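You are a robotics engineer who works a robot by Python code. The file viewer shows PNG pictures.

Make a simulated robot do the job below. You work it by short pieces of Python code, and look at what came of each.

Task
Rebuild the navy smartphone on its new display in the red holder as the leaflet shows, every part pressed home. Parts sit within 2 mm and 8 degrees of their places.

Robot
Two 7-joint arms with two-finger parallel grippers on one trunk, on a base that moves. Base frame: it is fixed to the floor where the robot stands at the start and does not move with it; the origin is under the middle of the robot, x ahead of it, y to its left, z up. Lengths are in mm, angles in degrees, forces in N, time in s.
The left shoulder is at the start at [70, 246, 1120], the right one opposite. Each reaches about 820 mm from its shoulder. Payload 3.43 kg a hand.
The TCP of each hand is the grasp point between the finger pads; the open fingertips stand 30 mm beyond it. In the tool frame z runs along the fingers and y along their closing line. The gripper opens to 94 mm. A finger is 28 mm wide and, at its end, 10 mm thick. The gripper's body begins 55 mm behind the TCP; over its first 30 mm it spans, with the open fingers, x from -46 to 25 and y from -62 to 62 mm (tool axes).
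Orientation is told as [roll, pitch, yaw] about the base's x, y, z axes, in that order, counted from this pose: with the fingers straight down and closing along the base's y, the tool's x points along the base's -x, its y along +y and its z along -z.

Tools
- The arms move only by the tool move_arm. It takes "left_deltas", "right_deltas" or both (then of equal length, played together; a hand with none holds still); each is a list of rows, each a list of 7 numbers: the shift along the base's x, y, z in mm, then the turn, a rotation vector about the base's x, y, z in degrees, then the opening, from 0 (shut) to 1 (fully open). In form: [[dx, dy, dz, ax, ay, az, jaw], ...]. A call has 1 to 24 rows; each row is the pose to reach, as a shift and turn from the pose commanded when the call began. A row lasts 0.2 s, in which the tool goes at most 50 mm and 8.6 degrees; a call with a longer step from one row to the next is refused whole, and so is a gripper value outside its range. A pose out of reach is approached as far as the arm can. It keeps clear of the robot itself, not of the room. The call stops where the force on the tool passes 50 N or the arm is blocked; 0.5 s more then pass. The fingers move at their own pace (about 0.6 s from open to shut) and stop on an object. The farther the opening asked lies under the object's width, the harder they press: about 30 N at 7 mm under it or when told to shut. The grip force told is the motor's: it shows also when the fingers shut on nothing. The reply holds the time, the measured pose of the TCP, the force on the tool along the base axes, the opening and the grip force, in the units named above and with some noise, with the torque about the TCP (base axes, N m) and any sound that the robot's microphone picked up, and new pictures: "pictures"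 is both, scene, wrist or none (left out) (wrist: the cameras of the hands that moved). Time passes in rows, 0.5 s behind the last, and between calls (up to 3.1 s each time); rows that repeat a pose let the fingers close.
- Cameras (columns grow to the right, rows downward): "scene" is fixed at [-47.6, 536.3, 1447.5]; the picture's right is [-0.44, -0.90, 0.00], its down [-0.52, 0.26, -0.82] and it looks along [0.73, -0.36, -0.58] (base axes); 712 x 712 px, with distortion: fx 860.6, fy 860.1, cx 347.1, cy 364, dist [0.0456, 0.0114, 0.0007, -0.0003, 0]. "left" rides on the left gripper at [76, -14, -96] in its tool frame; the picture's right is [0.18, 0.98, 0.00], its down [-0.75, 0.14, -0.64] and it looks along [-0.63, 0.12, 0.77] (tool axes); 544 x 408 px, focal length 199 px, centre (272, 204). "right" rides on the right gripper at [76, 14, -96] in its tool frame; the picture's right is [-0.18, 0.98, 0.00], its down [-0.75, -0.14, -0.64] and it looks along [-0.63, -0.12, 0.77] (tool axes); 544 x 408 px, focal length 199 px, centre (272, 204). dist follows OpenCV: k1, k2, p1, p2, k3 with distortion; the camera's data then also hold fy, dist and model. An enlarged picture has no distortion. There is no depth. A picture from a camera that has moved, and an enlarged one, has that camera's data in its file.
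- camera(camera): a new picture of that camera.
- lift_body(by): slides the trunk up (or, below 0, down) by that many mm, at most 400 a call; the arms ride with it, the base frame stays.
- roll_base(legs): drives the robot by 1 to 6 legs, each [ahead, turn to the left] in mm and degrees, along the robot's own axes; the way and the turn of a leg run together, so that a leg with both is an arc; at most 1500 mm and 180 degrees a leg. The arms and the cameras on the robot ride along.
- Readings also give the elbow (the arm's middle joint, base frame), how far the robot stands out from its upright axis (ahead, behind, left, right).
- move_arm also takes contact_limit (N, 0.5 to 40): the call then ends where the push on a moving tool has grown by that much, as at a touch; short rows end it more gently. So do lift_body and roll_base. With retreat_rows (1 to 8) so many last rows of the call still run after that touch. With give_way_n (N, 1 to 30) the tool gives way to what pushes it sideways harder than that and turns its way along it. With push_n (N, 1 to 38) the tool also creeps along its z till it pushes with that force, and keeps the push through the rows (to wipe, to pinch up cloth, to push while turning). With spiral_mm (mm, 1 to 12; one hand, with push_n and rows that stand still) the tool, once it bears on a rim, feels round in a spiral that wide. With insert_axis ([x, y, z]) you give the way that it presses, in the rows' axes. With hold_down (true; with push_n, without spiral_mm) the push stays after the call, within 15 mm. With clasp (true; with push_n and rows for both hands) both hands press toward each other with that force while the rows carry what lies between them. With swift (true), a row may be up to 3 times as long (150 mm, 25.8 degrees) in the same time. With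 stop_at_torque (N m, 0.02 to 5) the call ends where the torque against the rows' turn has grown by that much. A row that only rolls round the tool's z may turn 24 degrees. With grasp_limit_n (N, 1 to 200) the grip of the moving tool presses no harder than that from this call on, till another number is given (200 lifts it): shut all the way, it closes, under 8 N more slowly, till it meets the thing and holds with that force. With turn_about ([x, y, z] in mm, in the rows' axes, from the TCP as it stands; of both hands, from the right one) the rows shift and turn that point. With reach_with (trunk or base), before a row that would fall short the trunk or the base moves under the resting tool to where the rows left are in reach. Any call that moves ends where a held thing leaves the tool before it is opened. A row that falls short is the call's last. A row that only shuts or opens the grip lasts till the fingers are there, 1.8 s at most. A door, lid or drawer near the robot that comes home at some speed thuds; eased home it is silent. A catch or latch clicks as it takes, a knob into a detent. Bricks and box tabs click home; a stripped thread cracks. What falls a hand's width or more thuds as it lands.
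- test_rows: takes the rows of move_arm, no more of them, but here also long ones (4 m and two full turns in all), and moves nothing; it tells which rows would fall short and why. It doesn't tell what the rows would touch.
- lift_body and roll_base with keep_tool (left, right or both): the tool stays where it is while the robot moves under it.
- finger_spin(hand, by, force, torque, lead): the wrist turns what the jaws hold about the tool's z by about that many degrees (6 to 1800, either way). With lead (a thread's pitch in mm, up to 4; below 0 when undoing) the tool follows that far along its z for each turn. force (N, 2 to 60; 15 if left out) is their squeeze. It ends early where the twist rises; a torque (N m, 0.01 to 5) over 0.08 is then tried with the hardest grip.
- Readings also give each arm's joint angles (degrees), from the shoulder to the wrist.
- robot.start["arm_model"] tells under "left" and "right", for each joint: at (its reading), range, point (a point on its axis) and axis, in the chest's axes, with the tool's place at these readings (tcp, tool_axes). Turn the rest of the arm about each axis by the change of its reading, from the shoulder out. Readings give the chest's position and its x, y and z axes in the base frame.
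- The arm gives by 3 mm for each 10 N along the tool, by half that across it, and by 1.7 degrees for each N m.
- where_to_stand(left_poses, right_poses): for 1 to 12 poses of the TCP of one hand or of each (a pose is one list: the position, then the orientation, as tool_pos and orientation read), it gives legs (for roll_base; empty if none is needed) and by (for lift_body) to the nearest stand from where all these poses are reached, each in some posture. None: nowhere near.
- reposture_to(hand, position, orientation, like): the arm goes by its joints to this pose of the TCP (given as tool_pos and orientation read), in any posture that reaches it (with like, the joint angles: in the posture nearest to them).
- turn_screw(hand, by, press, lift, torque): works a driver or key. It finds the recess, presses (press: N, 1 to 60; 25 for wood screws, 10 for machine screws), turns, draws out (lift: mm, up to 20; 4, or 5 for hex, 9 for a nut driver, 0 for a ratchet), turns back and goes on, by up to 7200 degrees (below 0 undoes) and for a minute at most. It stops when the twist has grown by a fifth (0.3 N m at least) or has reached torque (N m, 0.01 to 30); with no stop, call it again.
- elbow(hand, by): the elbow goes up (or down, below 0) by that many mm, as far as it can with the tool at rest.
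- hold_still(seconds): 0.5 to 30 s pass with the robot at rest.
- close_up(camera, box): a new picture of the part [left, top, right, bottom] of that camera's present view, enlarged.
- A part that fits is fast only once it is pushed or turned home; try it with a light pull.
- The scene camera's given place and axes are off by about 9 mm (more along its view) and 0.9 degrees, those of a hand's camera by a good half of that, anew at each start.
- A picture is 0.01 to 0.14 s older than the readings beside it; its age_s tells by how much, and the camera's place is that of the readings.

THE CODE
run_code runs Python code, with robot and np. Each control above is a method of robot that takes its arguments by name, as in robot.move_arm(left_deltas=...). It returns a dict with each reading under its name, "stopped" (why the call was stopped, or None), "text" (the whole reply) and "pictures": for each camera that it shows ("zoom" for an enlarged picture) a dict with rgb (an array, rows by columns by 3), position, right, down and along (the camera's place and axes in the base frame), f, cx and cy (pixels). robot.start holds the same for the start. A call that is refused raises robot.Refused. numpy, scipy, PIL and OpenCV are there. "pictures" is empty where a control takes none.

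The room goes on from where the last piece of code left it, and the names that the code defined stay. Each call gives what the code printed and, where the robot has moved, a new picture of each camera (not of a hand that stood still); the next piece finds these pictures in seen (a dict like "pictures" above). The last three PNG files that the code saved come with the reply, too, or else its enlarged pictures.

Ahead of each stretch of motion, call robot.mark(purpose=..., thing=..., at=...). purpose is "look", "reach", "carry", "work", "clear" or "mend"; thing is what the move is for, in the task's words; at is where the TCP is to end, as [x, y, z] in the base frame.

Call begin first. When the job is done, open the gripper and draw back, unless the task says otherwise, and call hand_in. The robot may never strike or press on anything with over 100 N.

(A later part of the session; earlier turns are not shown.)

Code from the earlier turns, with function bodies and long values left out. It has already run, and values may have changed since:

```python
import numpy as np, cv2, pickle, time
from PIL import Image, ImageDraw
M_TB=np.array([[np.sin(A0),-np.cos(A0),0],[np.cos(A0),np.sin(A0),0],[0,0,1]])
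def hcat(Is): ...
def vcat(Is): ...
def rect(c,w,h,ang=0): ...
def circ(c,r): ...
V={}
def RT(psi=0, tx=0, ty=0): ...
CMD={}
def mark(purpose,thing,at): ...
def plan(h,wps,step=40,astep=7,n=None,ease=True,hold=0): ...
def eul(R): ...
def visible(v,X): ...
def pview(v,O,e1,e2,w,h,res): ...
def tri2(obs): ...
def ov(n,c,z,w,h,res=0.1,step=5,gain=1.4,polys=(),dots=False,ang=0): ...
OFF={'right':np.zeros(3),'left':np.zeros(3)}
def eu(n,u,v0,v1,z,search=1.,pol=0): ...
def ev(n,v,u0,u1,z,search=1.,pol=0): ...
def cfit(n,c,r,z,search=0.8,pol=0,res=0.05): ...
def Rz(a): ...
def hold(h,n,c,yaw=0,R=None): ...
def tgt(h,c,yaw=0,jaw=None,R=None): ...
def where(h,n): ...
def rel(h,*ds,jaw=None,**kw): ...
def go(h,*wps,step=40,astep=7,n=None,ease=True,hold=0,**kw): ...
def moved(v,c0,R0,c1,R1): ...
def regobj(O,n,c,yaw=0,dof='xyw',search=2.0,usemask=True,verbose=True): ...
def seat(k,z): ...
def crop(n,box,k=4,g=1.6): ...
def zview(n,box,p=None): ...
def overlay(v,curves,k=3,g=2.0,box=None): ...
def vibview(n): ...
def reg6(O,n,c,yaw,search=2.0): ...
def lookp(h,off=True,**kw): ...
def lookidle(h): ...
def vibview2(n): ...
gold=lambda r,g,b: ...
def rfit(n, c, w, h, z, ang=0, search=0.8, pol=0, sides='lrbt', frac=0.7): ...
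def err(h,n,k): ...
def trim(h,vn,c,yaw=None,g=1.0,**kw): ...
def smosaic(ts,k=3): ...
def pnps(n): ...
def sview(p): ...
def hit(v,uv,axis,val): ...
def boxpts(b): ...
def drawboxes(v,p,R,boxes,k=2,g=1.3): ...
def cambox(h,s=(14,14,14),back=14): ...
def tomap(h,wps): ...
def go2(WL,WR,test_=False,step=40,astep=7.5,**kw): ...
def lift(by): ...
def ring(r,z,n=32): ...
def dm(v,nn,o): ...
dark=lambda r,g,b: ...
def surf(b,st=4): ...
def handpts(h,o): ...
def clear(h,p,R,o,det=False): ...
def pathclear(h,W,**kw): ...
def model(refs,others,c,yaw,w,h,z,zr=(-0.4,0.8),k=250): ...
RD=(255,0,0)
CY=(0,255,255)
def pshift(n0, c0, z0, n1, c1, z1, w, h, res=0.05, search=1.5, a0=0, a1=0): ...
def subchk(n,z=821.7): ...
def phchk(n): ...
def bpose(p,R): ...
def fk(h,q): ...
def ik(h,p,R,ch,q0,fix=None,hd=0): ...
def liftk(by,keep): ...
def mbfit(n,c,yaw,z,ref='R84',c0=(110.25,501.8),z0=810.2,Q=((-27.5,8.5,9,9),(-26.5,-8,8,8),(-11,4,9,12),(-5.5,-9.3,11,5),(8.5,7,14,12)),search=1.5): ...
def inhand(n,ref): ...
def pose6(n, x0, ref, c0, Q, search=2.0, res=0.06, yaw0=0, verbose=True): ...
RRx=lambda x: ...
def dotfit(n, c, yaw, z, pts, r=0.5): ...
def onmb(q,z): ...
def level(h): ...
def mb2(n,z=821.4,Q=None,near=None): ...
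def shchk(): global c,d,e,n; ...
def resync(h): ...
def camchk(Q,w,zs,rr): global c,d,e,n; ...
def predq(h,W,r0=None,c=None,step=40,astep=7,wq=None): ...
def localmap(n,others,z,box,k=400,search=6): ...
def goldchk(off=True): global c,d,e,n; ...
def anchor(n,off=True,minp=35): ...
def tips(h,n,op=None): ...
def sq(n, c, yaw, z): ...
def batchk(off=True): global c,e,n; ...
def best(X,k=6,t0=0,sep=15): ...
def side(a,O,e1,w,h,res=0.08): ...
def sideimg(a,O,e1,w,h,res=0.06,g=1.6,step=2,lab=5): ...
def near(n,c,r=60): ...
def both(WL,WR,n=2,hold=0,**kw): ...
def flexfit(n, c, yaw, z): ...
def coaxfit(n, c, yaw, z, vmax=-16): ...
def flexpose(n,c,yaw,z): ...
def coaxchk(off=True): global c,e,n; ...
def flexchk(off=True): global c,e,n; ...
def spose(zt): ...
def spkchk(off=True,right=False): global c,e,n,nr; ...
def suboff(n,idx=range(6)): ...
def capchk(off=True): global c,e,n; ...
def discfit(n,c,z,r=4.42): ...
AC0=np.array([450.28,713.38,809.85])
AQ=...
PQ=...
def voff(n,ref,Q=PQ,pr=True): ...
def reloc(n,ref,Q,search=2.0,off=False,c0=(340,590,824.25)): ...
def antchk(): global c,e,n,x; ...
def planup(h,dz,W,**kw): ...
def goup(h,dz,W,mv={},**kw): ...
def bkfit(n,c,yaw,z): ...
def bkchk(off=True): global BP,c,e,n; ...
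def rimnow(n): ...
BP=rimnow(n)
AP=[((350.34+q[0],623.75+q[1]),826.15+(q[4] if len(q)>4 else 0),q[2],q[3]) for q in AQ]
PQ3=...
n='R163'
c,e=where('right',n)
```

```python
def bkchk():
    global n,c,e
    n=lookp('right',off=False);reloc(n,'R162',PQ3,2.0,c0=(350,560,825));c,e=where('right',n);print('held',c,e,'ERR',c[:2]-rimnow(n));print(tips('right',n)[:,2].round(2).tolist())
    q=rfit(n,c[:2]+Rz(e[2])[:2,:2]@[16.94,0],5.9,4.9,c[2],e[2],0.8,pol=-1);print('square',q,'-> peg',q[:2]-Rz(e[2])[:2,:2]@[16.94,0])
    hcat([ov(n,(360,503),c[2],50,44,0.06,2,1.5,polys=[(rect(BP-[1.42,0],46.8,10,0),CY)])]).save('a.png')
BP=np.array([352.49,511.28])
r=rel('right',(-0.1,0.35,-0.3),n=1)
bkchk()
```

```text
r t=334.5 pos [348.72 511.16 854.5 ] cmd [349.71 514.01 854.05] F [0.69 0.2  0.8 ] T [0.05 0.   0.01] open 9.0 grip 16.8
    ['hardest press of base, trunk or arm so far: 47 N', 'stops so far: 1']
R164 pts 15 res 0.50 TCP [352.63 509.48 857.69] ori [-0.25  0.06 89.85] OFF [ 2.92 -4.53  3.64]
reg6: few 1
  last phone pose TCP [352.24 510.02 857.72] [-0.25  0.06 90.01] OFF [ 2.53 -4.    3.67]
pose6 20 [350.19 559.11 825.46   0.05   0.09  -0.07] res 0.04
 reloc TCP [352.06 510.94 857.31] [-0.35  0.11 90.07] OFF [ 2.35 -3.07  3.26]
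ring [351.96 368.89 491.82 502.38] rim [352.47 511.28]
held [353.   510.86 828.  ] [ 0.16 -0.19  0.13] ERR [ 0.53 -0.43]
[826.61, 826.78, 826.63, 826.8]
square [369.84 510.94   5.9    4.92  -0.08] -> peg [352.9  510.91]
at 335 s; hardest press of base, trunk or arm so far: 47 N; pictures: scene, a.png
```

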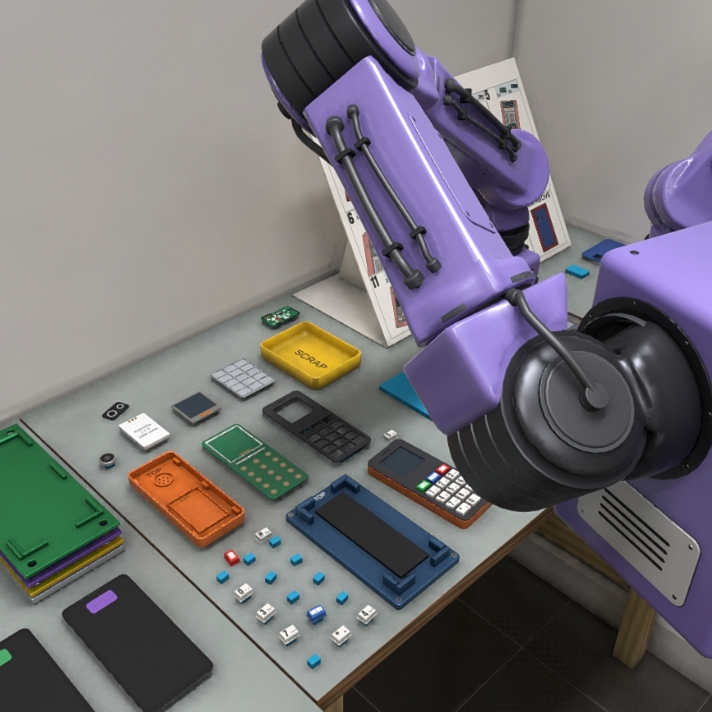

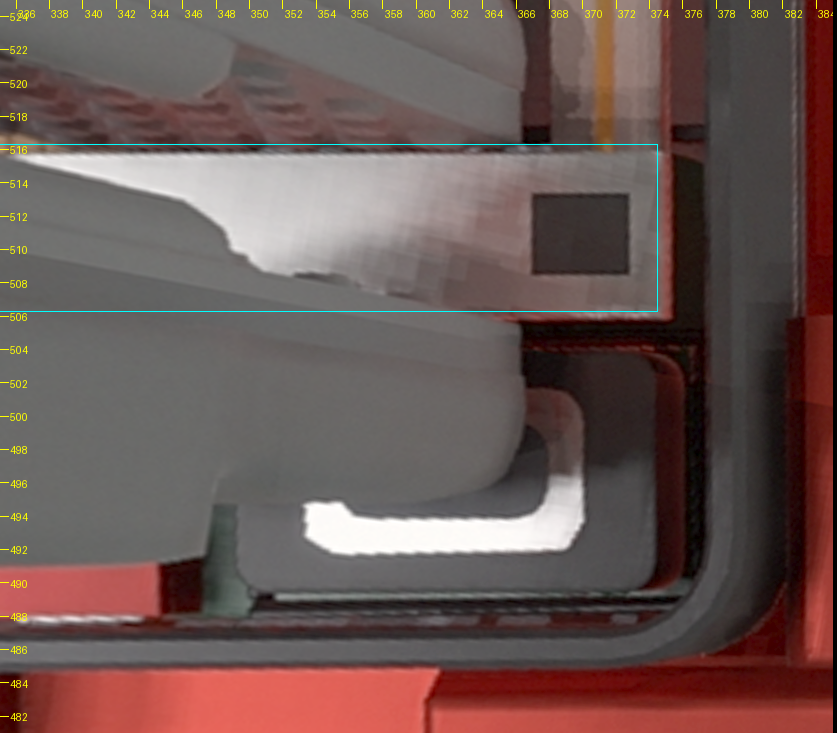

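```python
r=rel('right',(-0.4,0.3,0.15),n=1)
bkchk()
```

```text
r t=335.1 pos [348.43 512.83 855.  ] cmd [349.31 514.31 854.2 ] F [ 0.26 -1.14  1.  ] T [0.03 0.01 0.  ] open 9.0 grip 17.0
    ['hardest press of base, trunk or arm so far: 47 N', 'stops so far: 1']
R165 pts 15 res 0.49 TCP [352.05 510.47 857.62] ori [-0.25  0.08 89.86] OFF [ 2.74 -3.84  3.42]
reg6: few 1
  last phone pose TCP [351.66 511.   857.65] [-0.25  0.08 90.02] OFF [ 2.35 -3.31  3.45]
pose6 20 [350.11 559.44 825.33   0.01   0.11  -0.04] res 0.04
 reloc TCP [351.52 511.57 857.33] [-0.36  0.09 90.06] OFF [ 2.21 -2.74  3.13]
ring [351.95 368.87 491.8  501.82] rim [352.46 511.26]
held [352.47 511.5  828.03] [ 0.18 -0.2   0.11] ERR [0.01 0.24]
[826.64, 826.81, 826.65, 826.83]
square [369.31 511.58   5.9    4.92  -0.04] -> peg [352.37 511.55]
at 335 s; hardest press of base, trunk or arm so far: 47 N; pictures: scene, a.png
```

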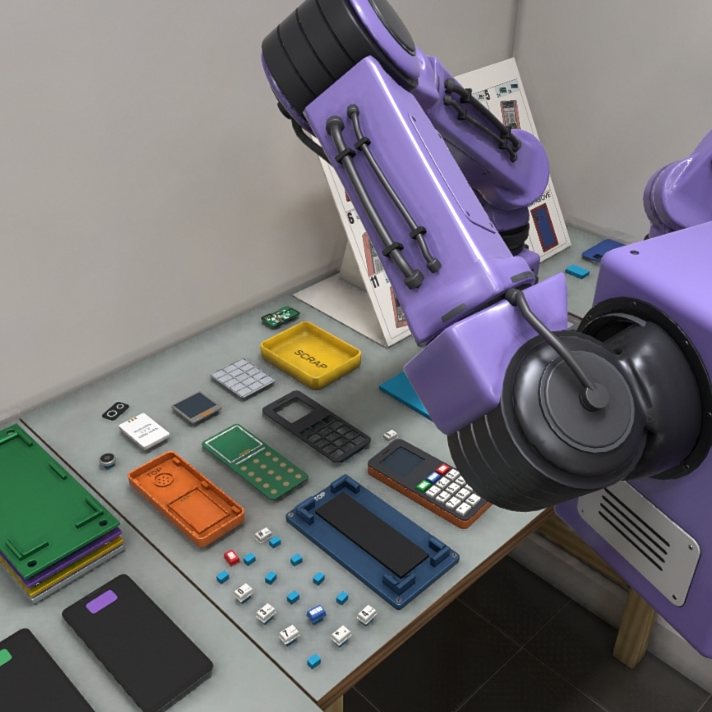

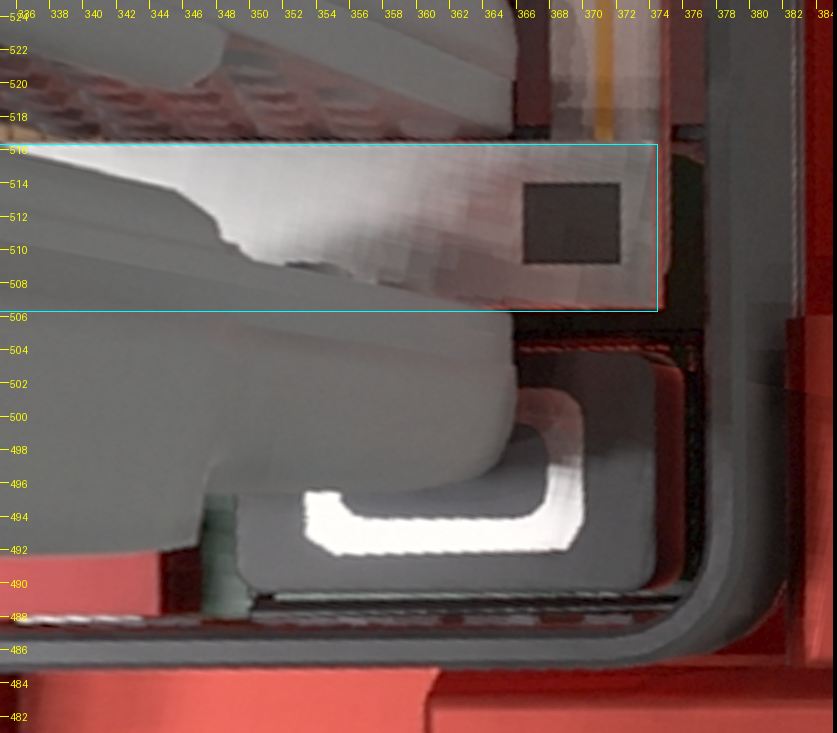

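```python
mark('clear','metal bracket',(351.5,511.4,861))
r=rel('right',(0,0,0),jaw=14,n=1,hold=1,grasp_limit_n=200)
p=CMD['right']['p']
r=go('right',(p+[0,0,4.3],None,14),(p+[0,0,4.5],None,0),n=3,hold=1)
n=lookp('right',off=False);reloc(n,'R162',PQ3,2.5,c0=(350,560,825));print(tips('right',n))
for z in(827.5,828): print(rfit(n,(369.3,511.4),5.9,4.9,z,0,0.9,pol=-1))
hcat([ov(n,(360,503),827.9,50,44,0.06,2,1.5,polys=[(rect(BP-[1.42,0],46.8,10,0),CY)])]).save('a.png')
```

```text
r t=335.9 pos [348.49 513.02 854.8 ] cmd [349.31 514.31 854.2 ] F [ 1.04  0.29 -1.  ] T [0.01 0.02 0.02] open 14.2 grip 0.0
    ['hardest press of base, trunk or arm so far: 47 N', 'stops so far: 1']
r t=337.1 pos [349.11 514.29 858.2 ] cmd [349.31 514.31 858.7 ] F [ 0.63  0.   -0.3 ] T [-0.04  0.01 -0.06] open 0.2 grip 22.2
    ['hardest press of base, trunk or arm so far: 47 N', 'stops so far: 1']
R166 pts 15 res 0.38 TCP [352.39 511.1  861.63] ori [-0.22  0.17 89.96] OFF [ 3.08 -3.21  2.93]
reg6: few 0
  last phone pose TCP [352.   511.63 861.66] [-0.22  0.17 90.12] OFF [ 2.69 -2.68  2.96]
pose6 20 [350.13 559.86 825.2   -0.05   0.08   0.03] res 0.06
 reloc TCP [351.79 511.74 861.42] [-0.29  0.11 90.1 ] OFF [ 2.48 -2.57  2.72]
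[[337.95 511.76 830.75]
 [365.95 511.81 830.89]
 [337.95 511.56 830.75]
 [365.95 511.61 830.89]]
[369.45 511.2    5.9    4.94   0.44]
[369.68 511.13   5.88   4.92   0.45]
at 337 s; hardest press of base, trunk or arm so far: 47 N; pictures: scene, right, a.png
```

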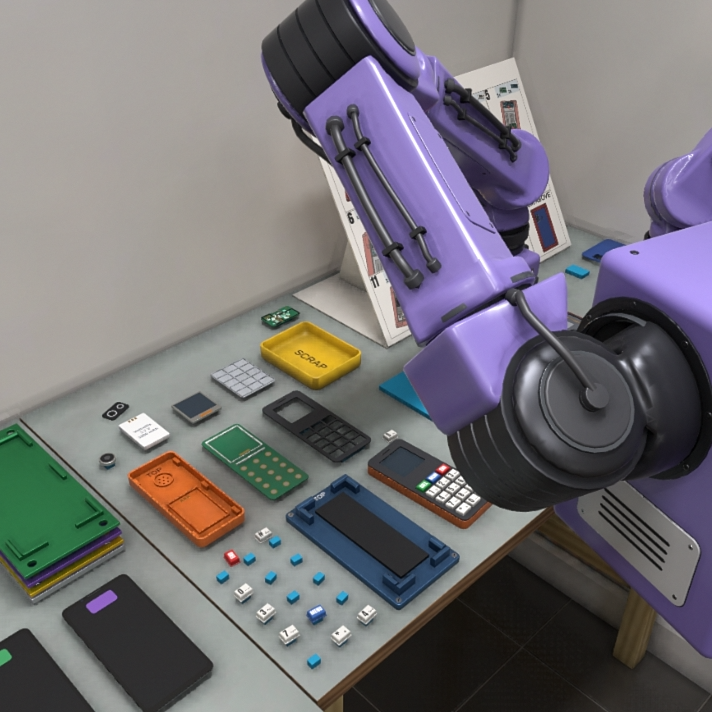

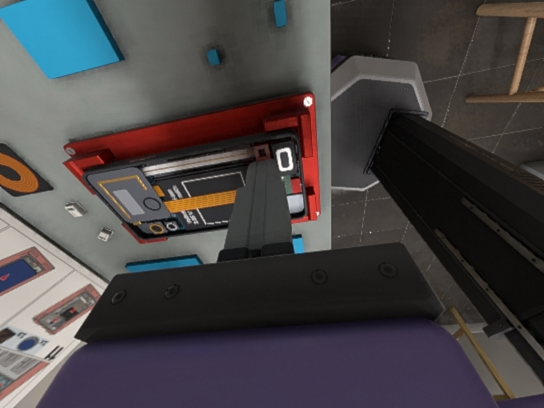

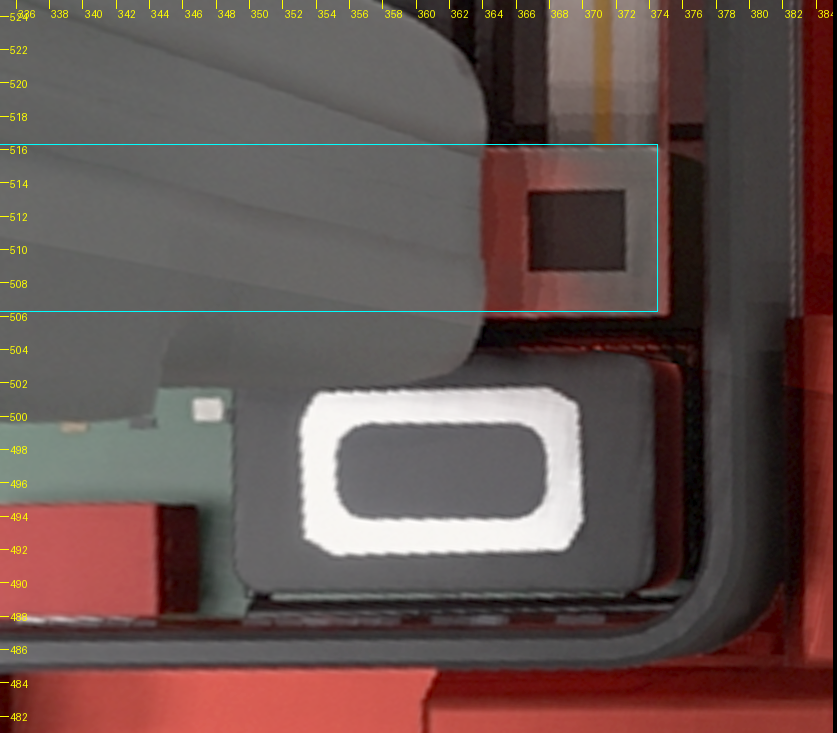

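```python
mark('work','metal bracket',(351.7,511.5,857))
r=rel('right',(0,-0.2,-11),n=5,contact_limit=15)
n=lookp('right',off=False);reloc(n,'R162',PQ3,2.5,c0=(350,560,825));print(tips('right',n))
print(rfit(n,(369.3,511.2),5.9,4.9,826.3,0,0.9,pol=-1))
hcat([ov(n,(360,503),826.3,50,44,0.06,2,1.5,polys=[(rect(BP-[1.42,0],46.8,10,0),CY)])]).save('a.png')
```

```text
r t=338.8 pos [347.79 512.83 854.  ] cmd [349.31 514.21 853.41] F [ 1.68 -0.34  1.4 ] T [ 0.   -0.03 -0.02] open 0.2 grip 22.3
    ['heard: snap', 'hardest press of base, trunk or arm so far: 47 N', 'stops so far: 1', "stopped in row 5 (right hand): the force on the tool changed by as much as was asked; the commanded pose now lies on the row's line, as far along as the tool got"]
R167 pts 15 res 0.50 TCP [352.32 510.8  857.74] ori [-0.24  0.15 89.93] OFF [ 3.01 -3.42  4.33]
reg6: few 0
  last phone pose TCP [351.92 511.33 857.77] [-0.24  0.15 90.09] OFF [ 2.61 -2.88  4.36]
pose6 20 [350.29 559.36 825.54  -0.05   0.05   0.02] res 0.05
 reloc TCP [351.59 511.95 857.19] [-0.29  0.1  90.07] OFF [ 2.27 -2.26  3.78]
[[337.74 511.98 826.52]
 [365.74 512.01 826.66]
 [337.74 511.78 826.52]
 [365.74 511.81 826.66]]
[369.28 511.39   5.92   4.94   0.44]
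at 339 s; hardest press of base, trunk or arm so far: 47 N; pictures: scene, right, a.png
```

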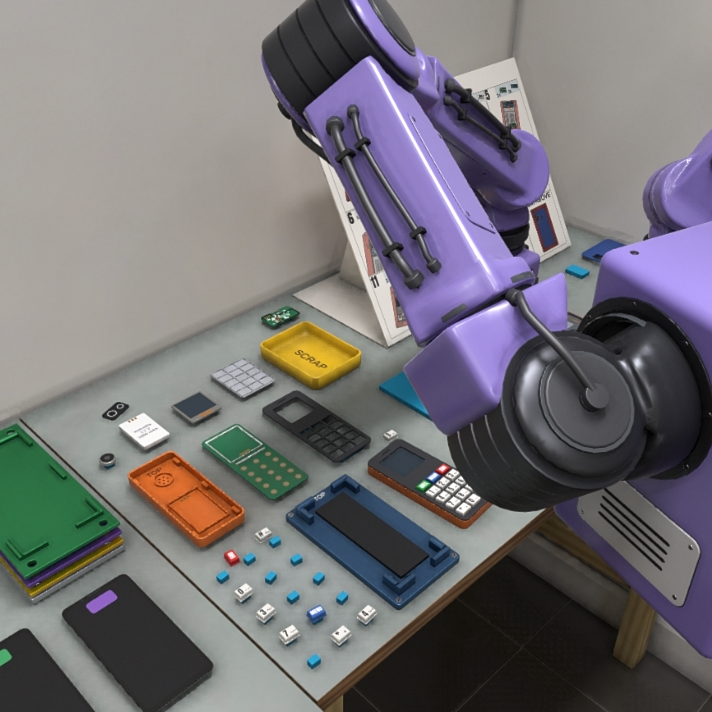

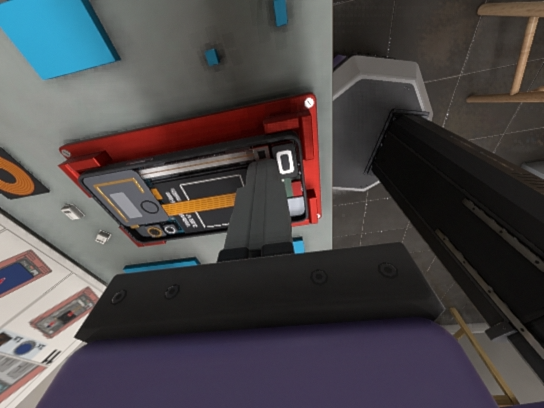

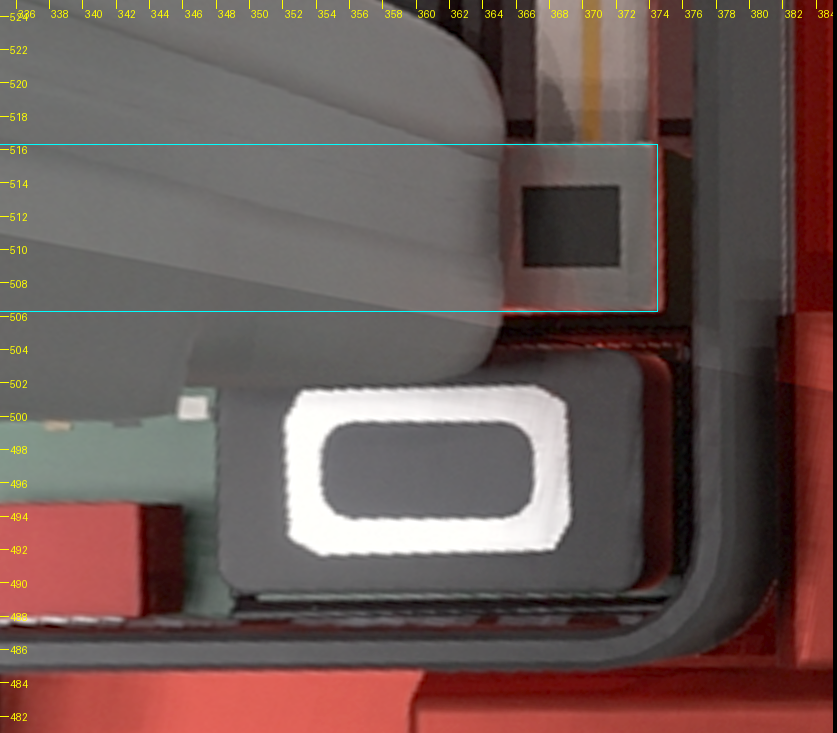

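```python
e2=np.array([0,-0.5,-0.866])
def leaf(a,u,z,w,h,res=0.14,g=1.4):
    O=np.array([u,774.8+(z-807.7)*0.577,z]);im=pview(V[a],O,[1,0,0],e2,w,h,res);return Image.fromarray((255*(im/255.)**(1/g)).astype(np.uint8))
L=best((215,795,842),6);print(L)
hcat([leaf(a,212,850,90,100,0.1) for a in L[:2]]).save('a.png')
vk=best((382,733,804),10)
obs=[]
for a in vk:
    f_=cfit(a,(382,733.7),8.45,804.2,0.8);print(a,V[a].get('anch'),f_.round(2))
    if not V[a].get('anch') and f_[3]<0.05: obs.append((a,np.r_[f_[:2],804.2]))
print(tri2(obs))
```

```text
L18 0.23 [ 237.  601. 1098.]
L63 0.307 [102. 631. 990.]
L2 0.394 [ -26.  750. 1219.]
R2 0.428 [ 393.  530. 1145.]
L1 0.515 [ -57.  653. 1220.]
['L18', 'L63', 'L2', 'R2', 'L1']
L30 0.183 [277. 670. 949.]
R122 0.19 [407. 542. 948.]
R117 0.209 [400. 541. 965.]
L28 0.21 [258. 677. 953.]
R92 0.214 [284. 642. 946.]
R162 0.23 [428. 493. 951.]
R94 0.236 [265. 635. 945.]
L29 0.237 [258. 678. 987.]
L15 0.34 [237. 602. 951.]
R12 0.353 [ 98. 598. 931.]
L30 True [381.91 733.75   8.45   0.  ]
R122 True [381.57 733.7    8.4    0.01]
R117 True [381.55 733.76   8.41   0.01]
L28 True [381.85 733.79   8.44   0.  ]
R92 True [382.06 733.41   8.41   0.01]
R162 True [381.49 733.79   8.38   0.04]
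R94 True [382.82 733.54   8.42   0.02]
L29 True [381.68 733.53   8.41   0.  ]
L15 True [381.69 733.64   8.38   0.  ]
R12 None [382.87 733.02   8.39   0.03]
(array([-748.97,  197.63, 1307.55]), array([0.]))
at 339 s; hardest press of base, trunk or arm so far: 47 N; pictures: a.png
```

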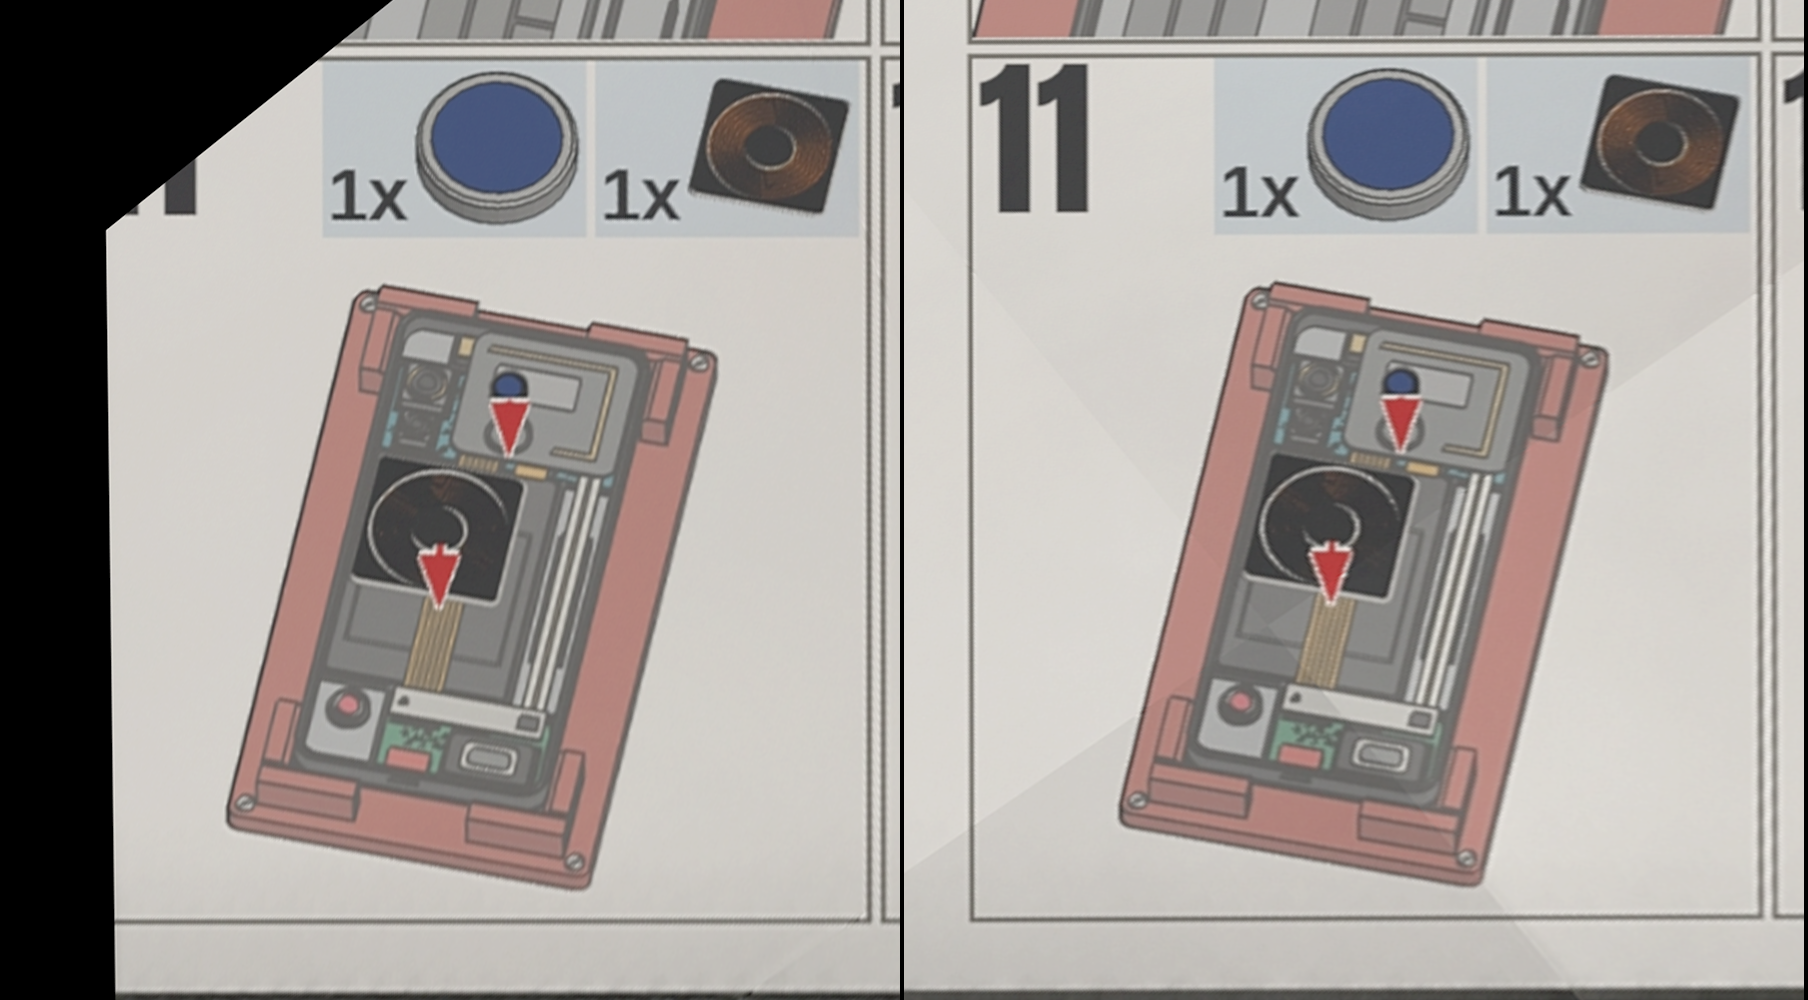

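```python
L=[a for a in('R122','R162','R167','R157','R150','R149','R132','R148') if visible(V[a],np.array([370,711,804.]))[0] and visible(V[a],np.array([400,711,804.]))[0]];print(L)
vcat([sideimg(a,(382,710.6,803.5),(1,0,0),56,7,0.035,2.4,1) for a in L[:5]]+[sideimg(a,(358.8,733.5,803.5),(0,-1,0),56,7,0.035,2.4,1) for a in('L30','L28','R12','L15')]).save('a.png')
```

```text
['R122', 'R162']
at 339 s; hardest press of base, trunk or arm so far: 47 N; pictures: a.png
```

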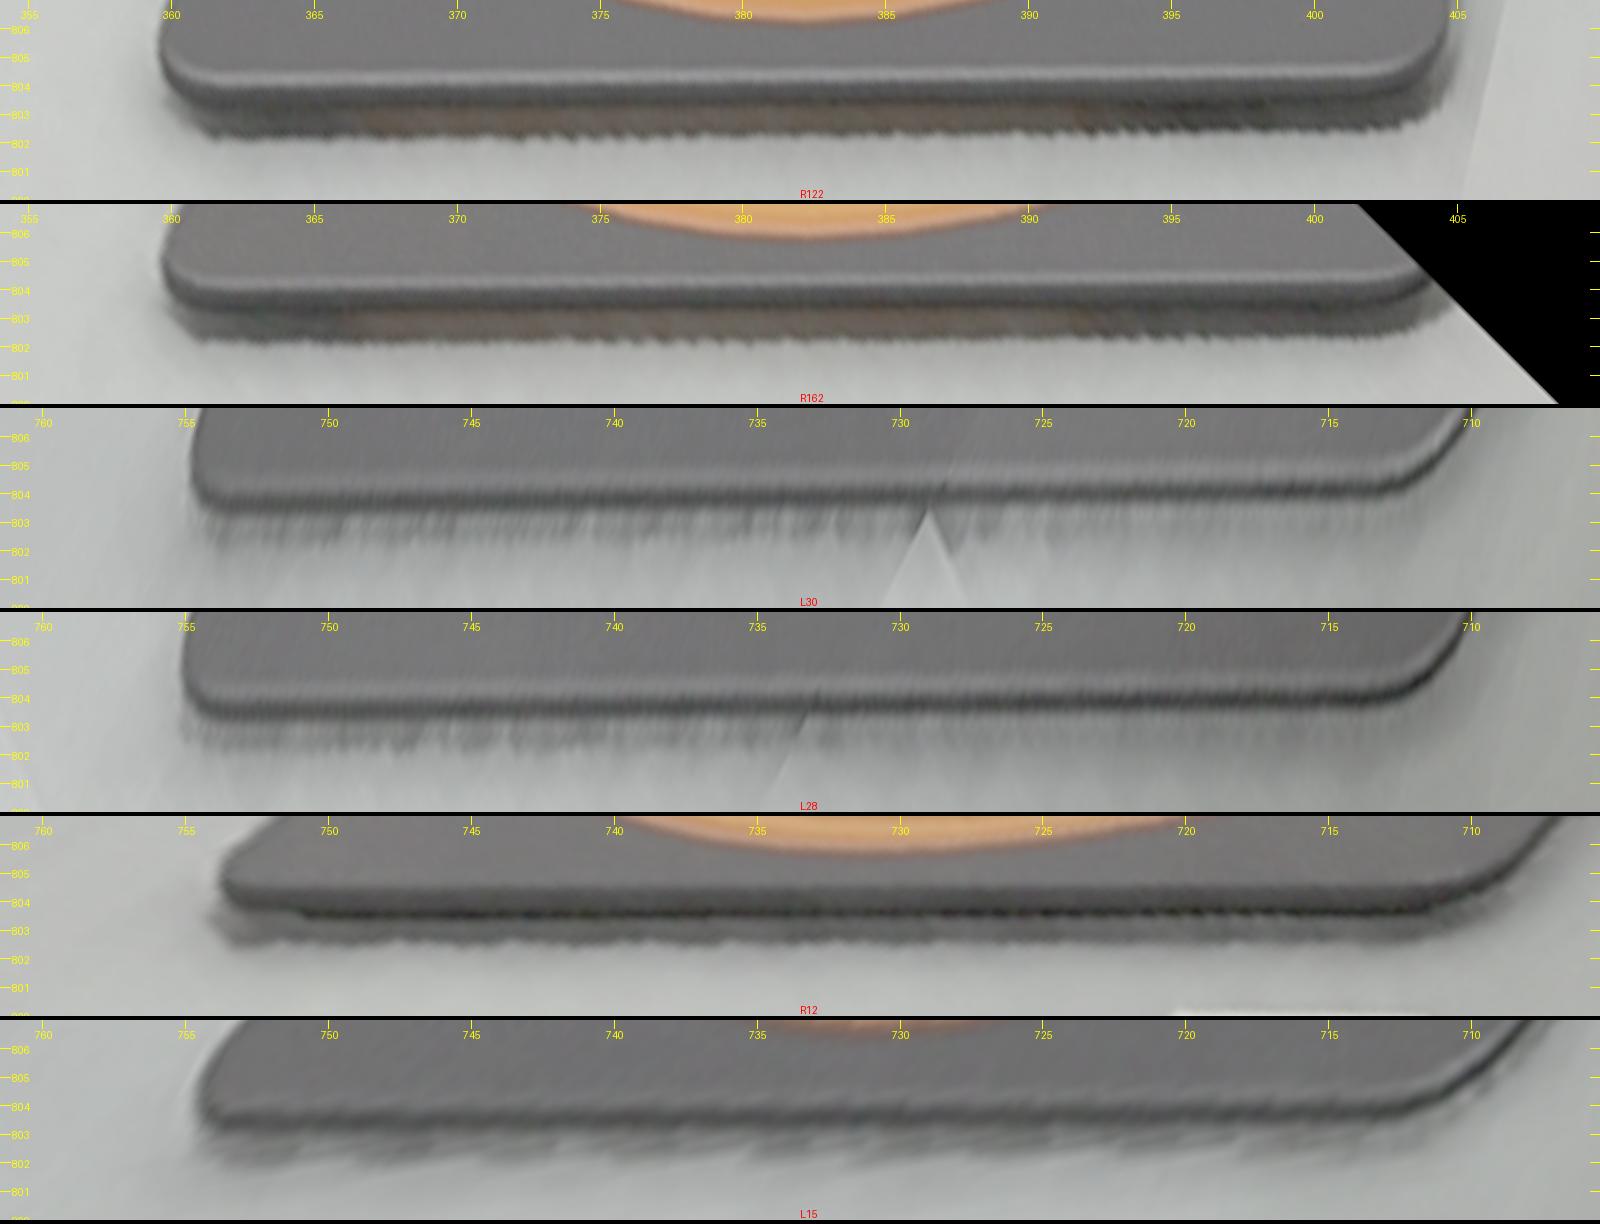

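```python
FR=np.array([341.8,610.8])
t=tgt('left',np.r_[FR,836],0.3);print(t[0],eul(t[1]))
OFF['left']=np.array([0.5,-4.6,4.6]);OFF['right']=np.array([2.2,-3,3.0])
WL=[((215,634,895),RT(-90),0),((315,615,886),t[1],0),(t[0]+[-2,0.3,8],t[1],0),(t[0],t[1],0)]
WR=[((353,512.5,874),RT(89),0),((430,545,890),RT(62),20),((495,620,890),RT(20),40),((500,665,885),RT(0),52)]
a,_=plan('left',tomap('left',WL),n=14);b,_=plan('right',tomap('right',WR),n=14)
print([round(float(np.linalg.norm((CMD['left']['p']+M_TB@np.array(x[:3])-CMD['right']['p']-M_TB@np.array(y[:3]))[:2]))) for x,y in zip(a,b)]);print(np.round(b[:2],1))
print(predq('left',WL).round(0)[-1:],predq('right',WR).round(0)[::3])
go2(WL,WR,test_=True)
```

```text
[341.71 611.11 864.44] [ -0.1  -0.1 -90.1]
[203, 201, 204, 207, 206, 202, 198, 193, 188, 182, 173, 164, 162, 165]
[[  4.   -3.1  20.7   0.5  -0.1  -3.4   0. ]
 [ 13.7 -14.9  26.8   0.5  -0.1  -9.4   0.1]]
[[  36.  564. 1187.  114.  -19.   54.   68.  -27.  -74.   15.]] [[ 456.  336. 1330.  155.   20.   17.  136.  -38.  -40.  -41.]
 [ 468.  321. 1329.  157.   23.   10.  130.  -32.  -43.  -37.]
 [ 471.  331. 1323.  155.   23.    6.  122.  -26.  -45.  -30.]
 [ 467.  353. 1314.  150.   20.    4.  112.  -18.  -47.  -21.]
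 [ 455.  382. 1302.  144.   16.    3.  103.   -9.  -50.   -9.]
 [ 440.  410. 1286.  139.   12.    3.   93.   -2.  -52.    4.]]
15 every row is in reach
at 339 s; hardest press of base, trunk or arm so far: 47 N; pictures: scene
```

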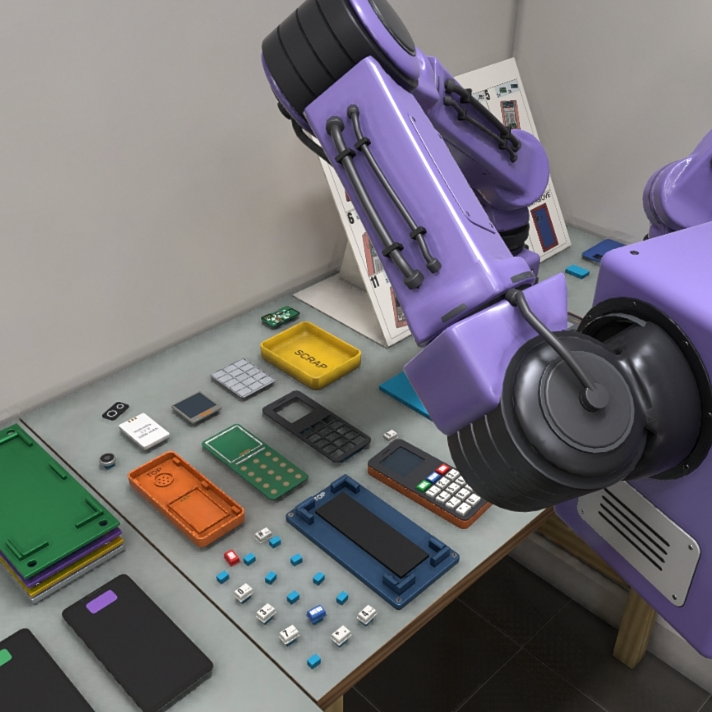

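```python
mark('carry','fingerprint disc',(341.7,611.1,857.8))
r=go2(WL,WR)
n=lookp('left');nr=lookp('right')
x=pose6(n,np.r_[350.34,623.75,826.15,0,0,-0.14],'R150',AC0,AQ[:8],1.5,0.06,0.1)
c,e=where('left',n);print(c,e,discfit(n,c,c[2]))
vcat([hcat([ov(a,(345,613),z,56,44,0.06,2,1.5,polys=[(circ(c[:2] if z>830 else FR,5.5),RD)]) for z in(c[2],827)]) for a in(n,nr)]).save('a.png')
```

```text
l t=342.4 pos [339.   612.94 861.2 ] cmd [341.21 615.71 859.84] F [ 0.25  0.13 -0.5 ] T [-0.02  0.02 -0.01] open 10.1 grip 13.4
    ['hardest press of base, trunk or arm so far: 47 N', 'stops so far: 1']
r t=342.4 pos [498.32 667.37 880.9 ] cmd [497.8 668.  882. ] F [-0.28 -0.86  0.7 ] T [0.03 0.01 0.02] open 52.4 grip 0.1
    ['hardest press of base, trunk or arm so far: 47 N', 'stops so far: 1']
L64 pts 50 res 0.30 TCP [342.25 611.06 863.21] ori [  0.11  -0.14 -90.21] OFF [ 1.03 -4.65  3.38]
reg6: few 0
  last phone pose TCP [341.57 611.56 863.24] [  0.11  -0.14 -90.05] OFF [ 0.36 -4.15  3.41]
R168 pts 46 res 0.36 TCP [500.4  664.05 885.1 ] ori [ 0.4  -0.54  0.02] OFF [ 2.6  -3.95  3.1 ]
reg6: few 0
  last phone pose TCP [499.58 665.   885.13] [ 0.4  -0.54  0.18] OFF [ 1.78 -3.    3.13]
pose6: few 2
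[341.76 611.23 834.81] [-0.04 -0.21  0.35] (array([341.79, 611.24,   4.42,   0.04]), array([341.81, 611.24, 834.78]))
at 342 s; hardest press of base, trunk or arm so far: 47 N; pictures: scene, right, left, a.png
```

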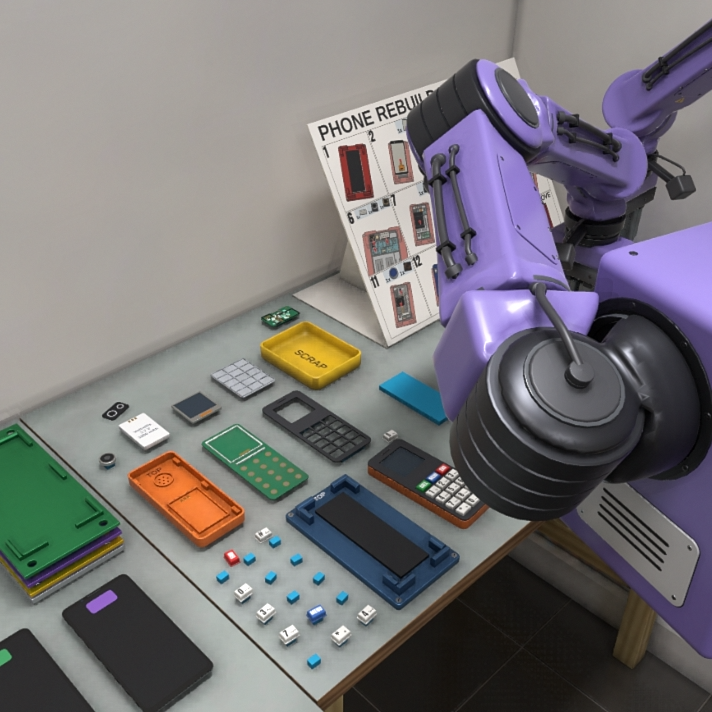

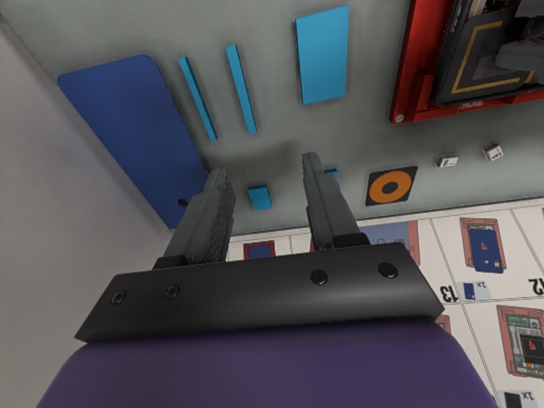

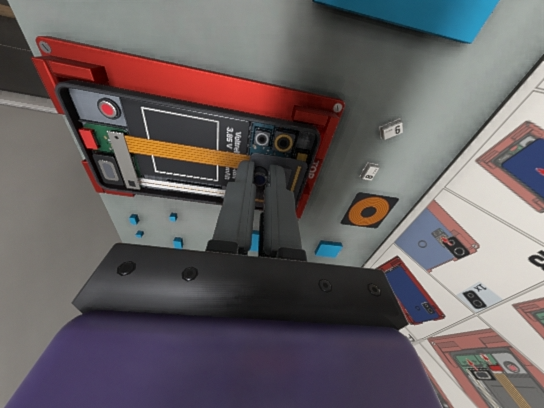

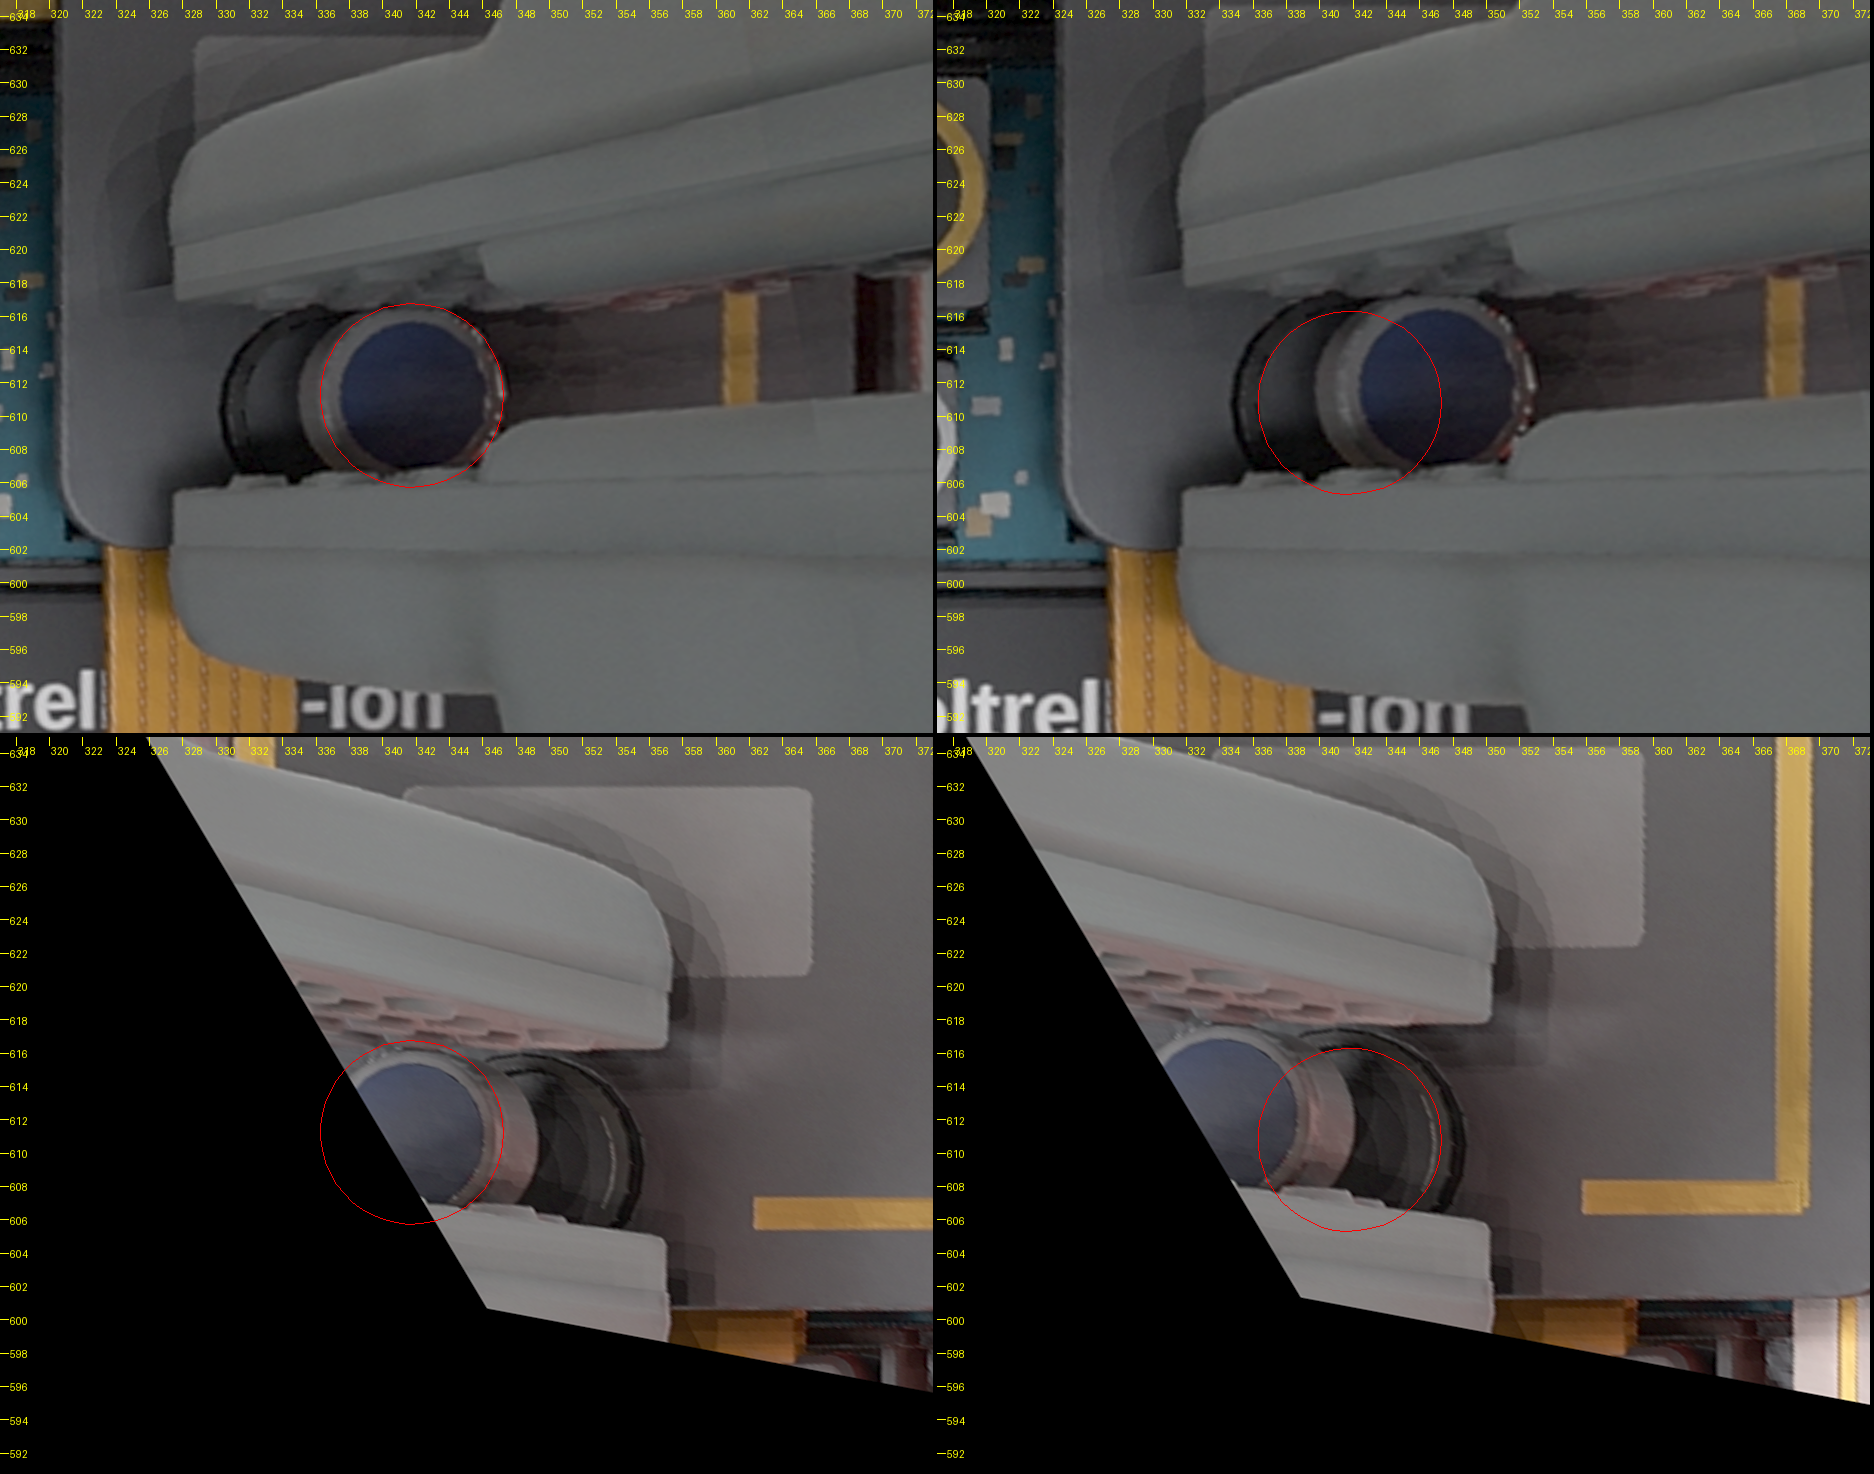

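```python
hold('left',n,(341.93,611.24,834.55),0.35);FR=np.array([342.0,611.0]);FREF=n
r=trim('left',n,np.r_[FR,830.2],None,n=3,contact_limit=2.5)
PQ4=[((319,592),824.25,16,7),((318,585.5),824.25,16,6),((349,585.5),824.25,13,6),((314,608.5),826.6,10,10),((314,623.6),826.6,13,13),((308.5,578),824.25,7,7),((308.5,531),824.25,7,7),((355.5,531),824.25,7,7),((314,508.6),822.65,12,12),((331,511),826.4,7,9),((369,511),826.4,9,8),((330,640),826.3,7,6),((326,604),826.15,6,6),((323,641),824,7,7),((360,496.7),825.7,19,12)]
def fpchk():
    global n,c,e
    n=lookp('left',off=False);reloc(n,FREF,PQ4,2.0,c0=(330,570,825));c,e=where('left',n);print(c,'ERR',c[:2]-FR,discfit(n,c,c[2])[0],tips('left',n)[:,2])
    hcat([ov(n,(342,611),z,36,30,0.05,2,1.9,polys=[(circ(FR,6),CY)]) for z in(c[2],826.9)]).save('a.png')
fpchk()
```

```text
in hand [-0.31 -0.25 28.7 ]
l t=343.3 pos [340.62 611.78 857.1 ] cmd [341.28 615.47 855.49] F [ 0.1  -0.03 -0.2 ] T [0.02 0.   0.02] open 10.1 grip 14.1
    ['hardest press of base, trunk or arm so far: 47 N', 'stops so far: 1']
L65 pts 46 res 0.28 TCP [342.55 611.   859.56] ori [  0.08  -0.1  -90.23] OFF [ 1.27 -4.47  4.07]
reg6: few 1
  last phone pose TCP [341.87 611.51 859.59] [  0.08  -0.1  -90.07] OFF [ 0.59 -3.96  4.1 ]
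pose6 15 [330.   570.03 824.93   0.01   0.04  -0.01] res 0.05
 reloc TCP [341.85 611.49 859.66] [  0.12  -0.11 -90.06] OFF [ 0.57 -3.98  4.17]
[342.21 611.18 830.97] ERR [0.21 0.18] [342.25 611.2    4.42   0.03] [829.1  829.04 829.08 829.02]
at 343 s; hardest press of base, trunk or arm so far: 47 N; pictures: scene, left, a.png
```

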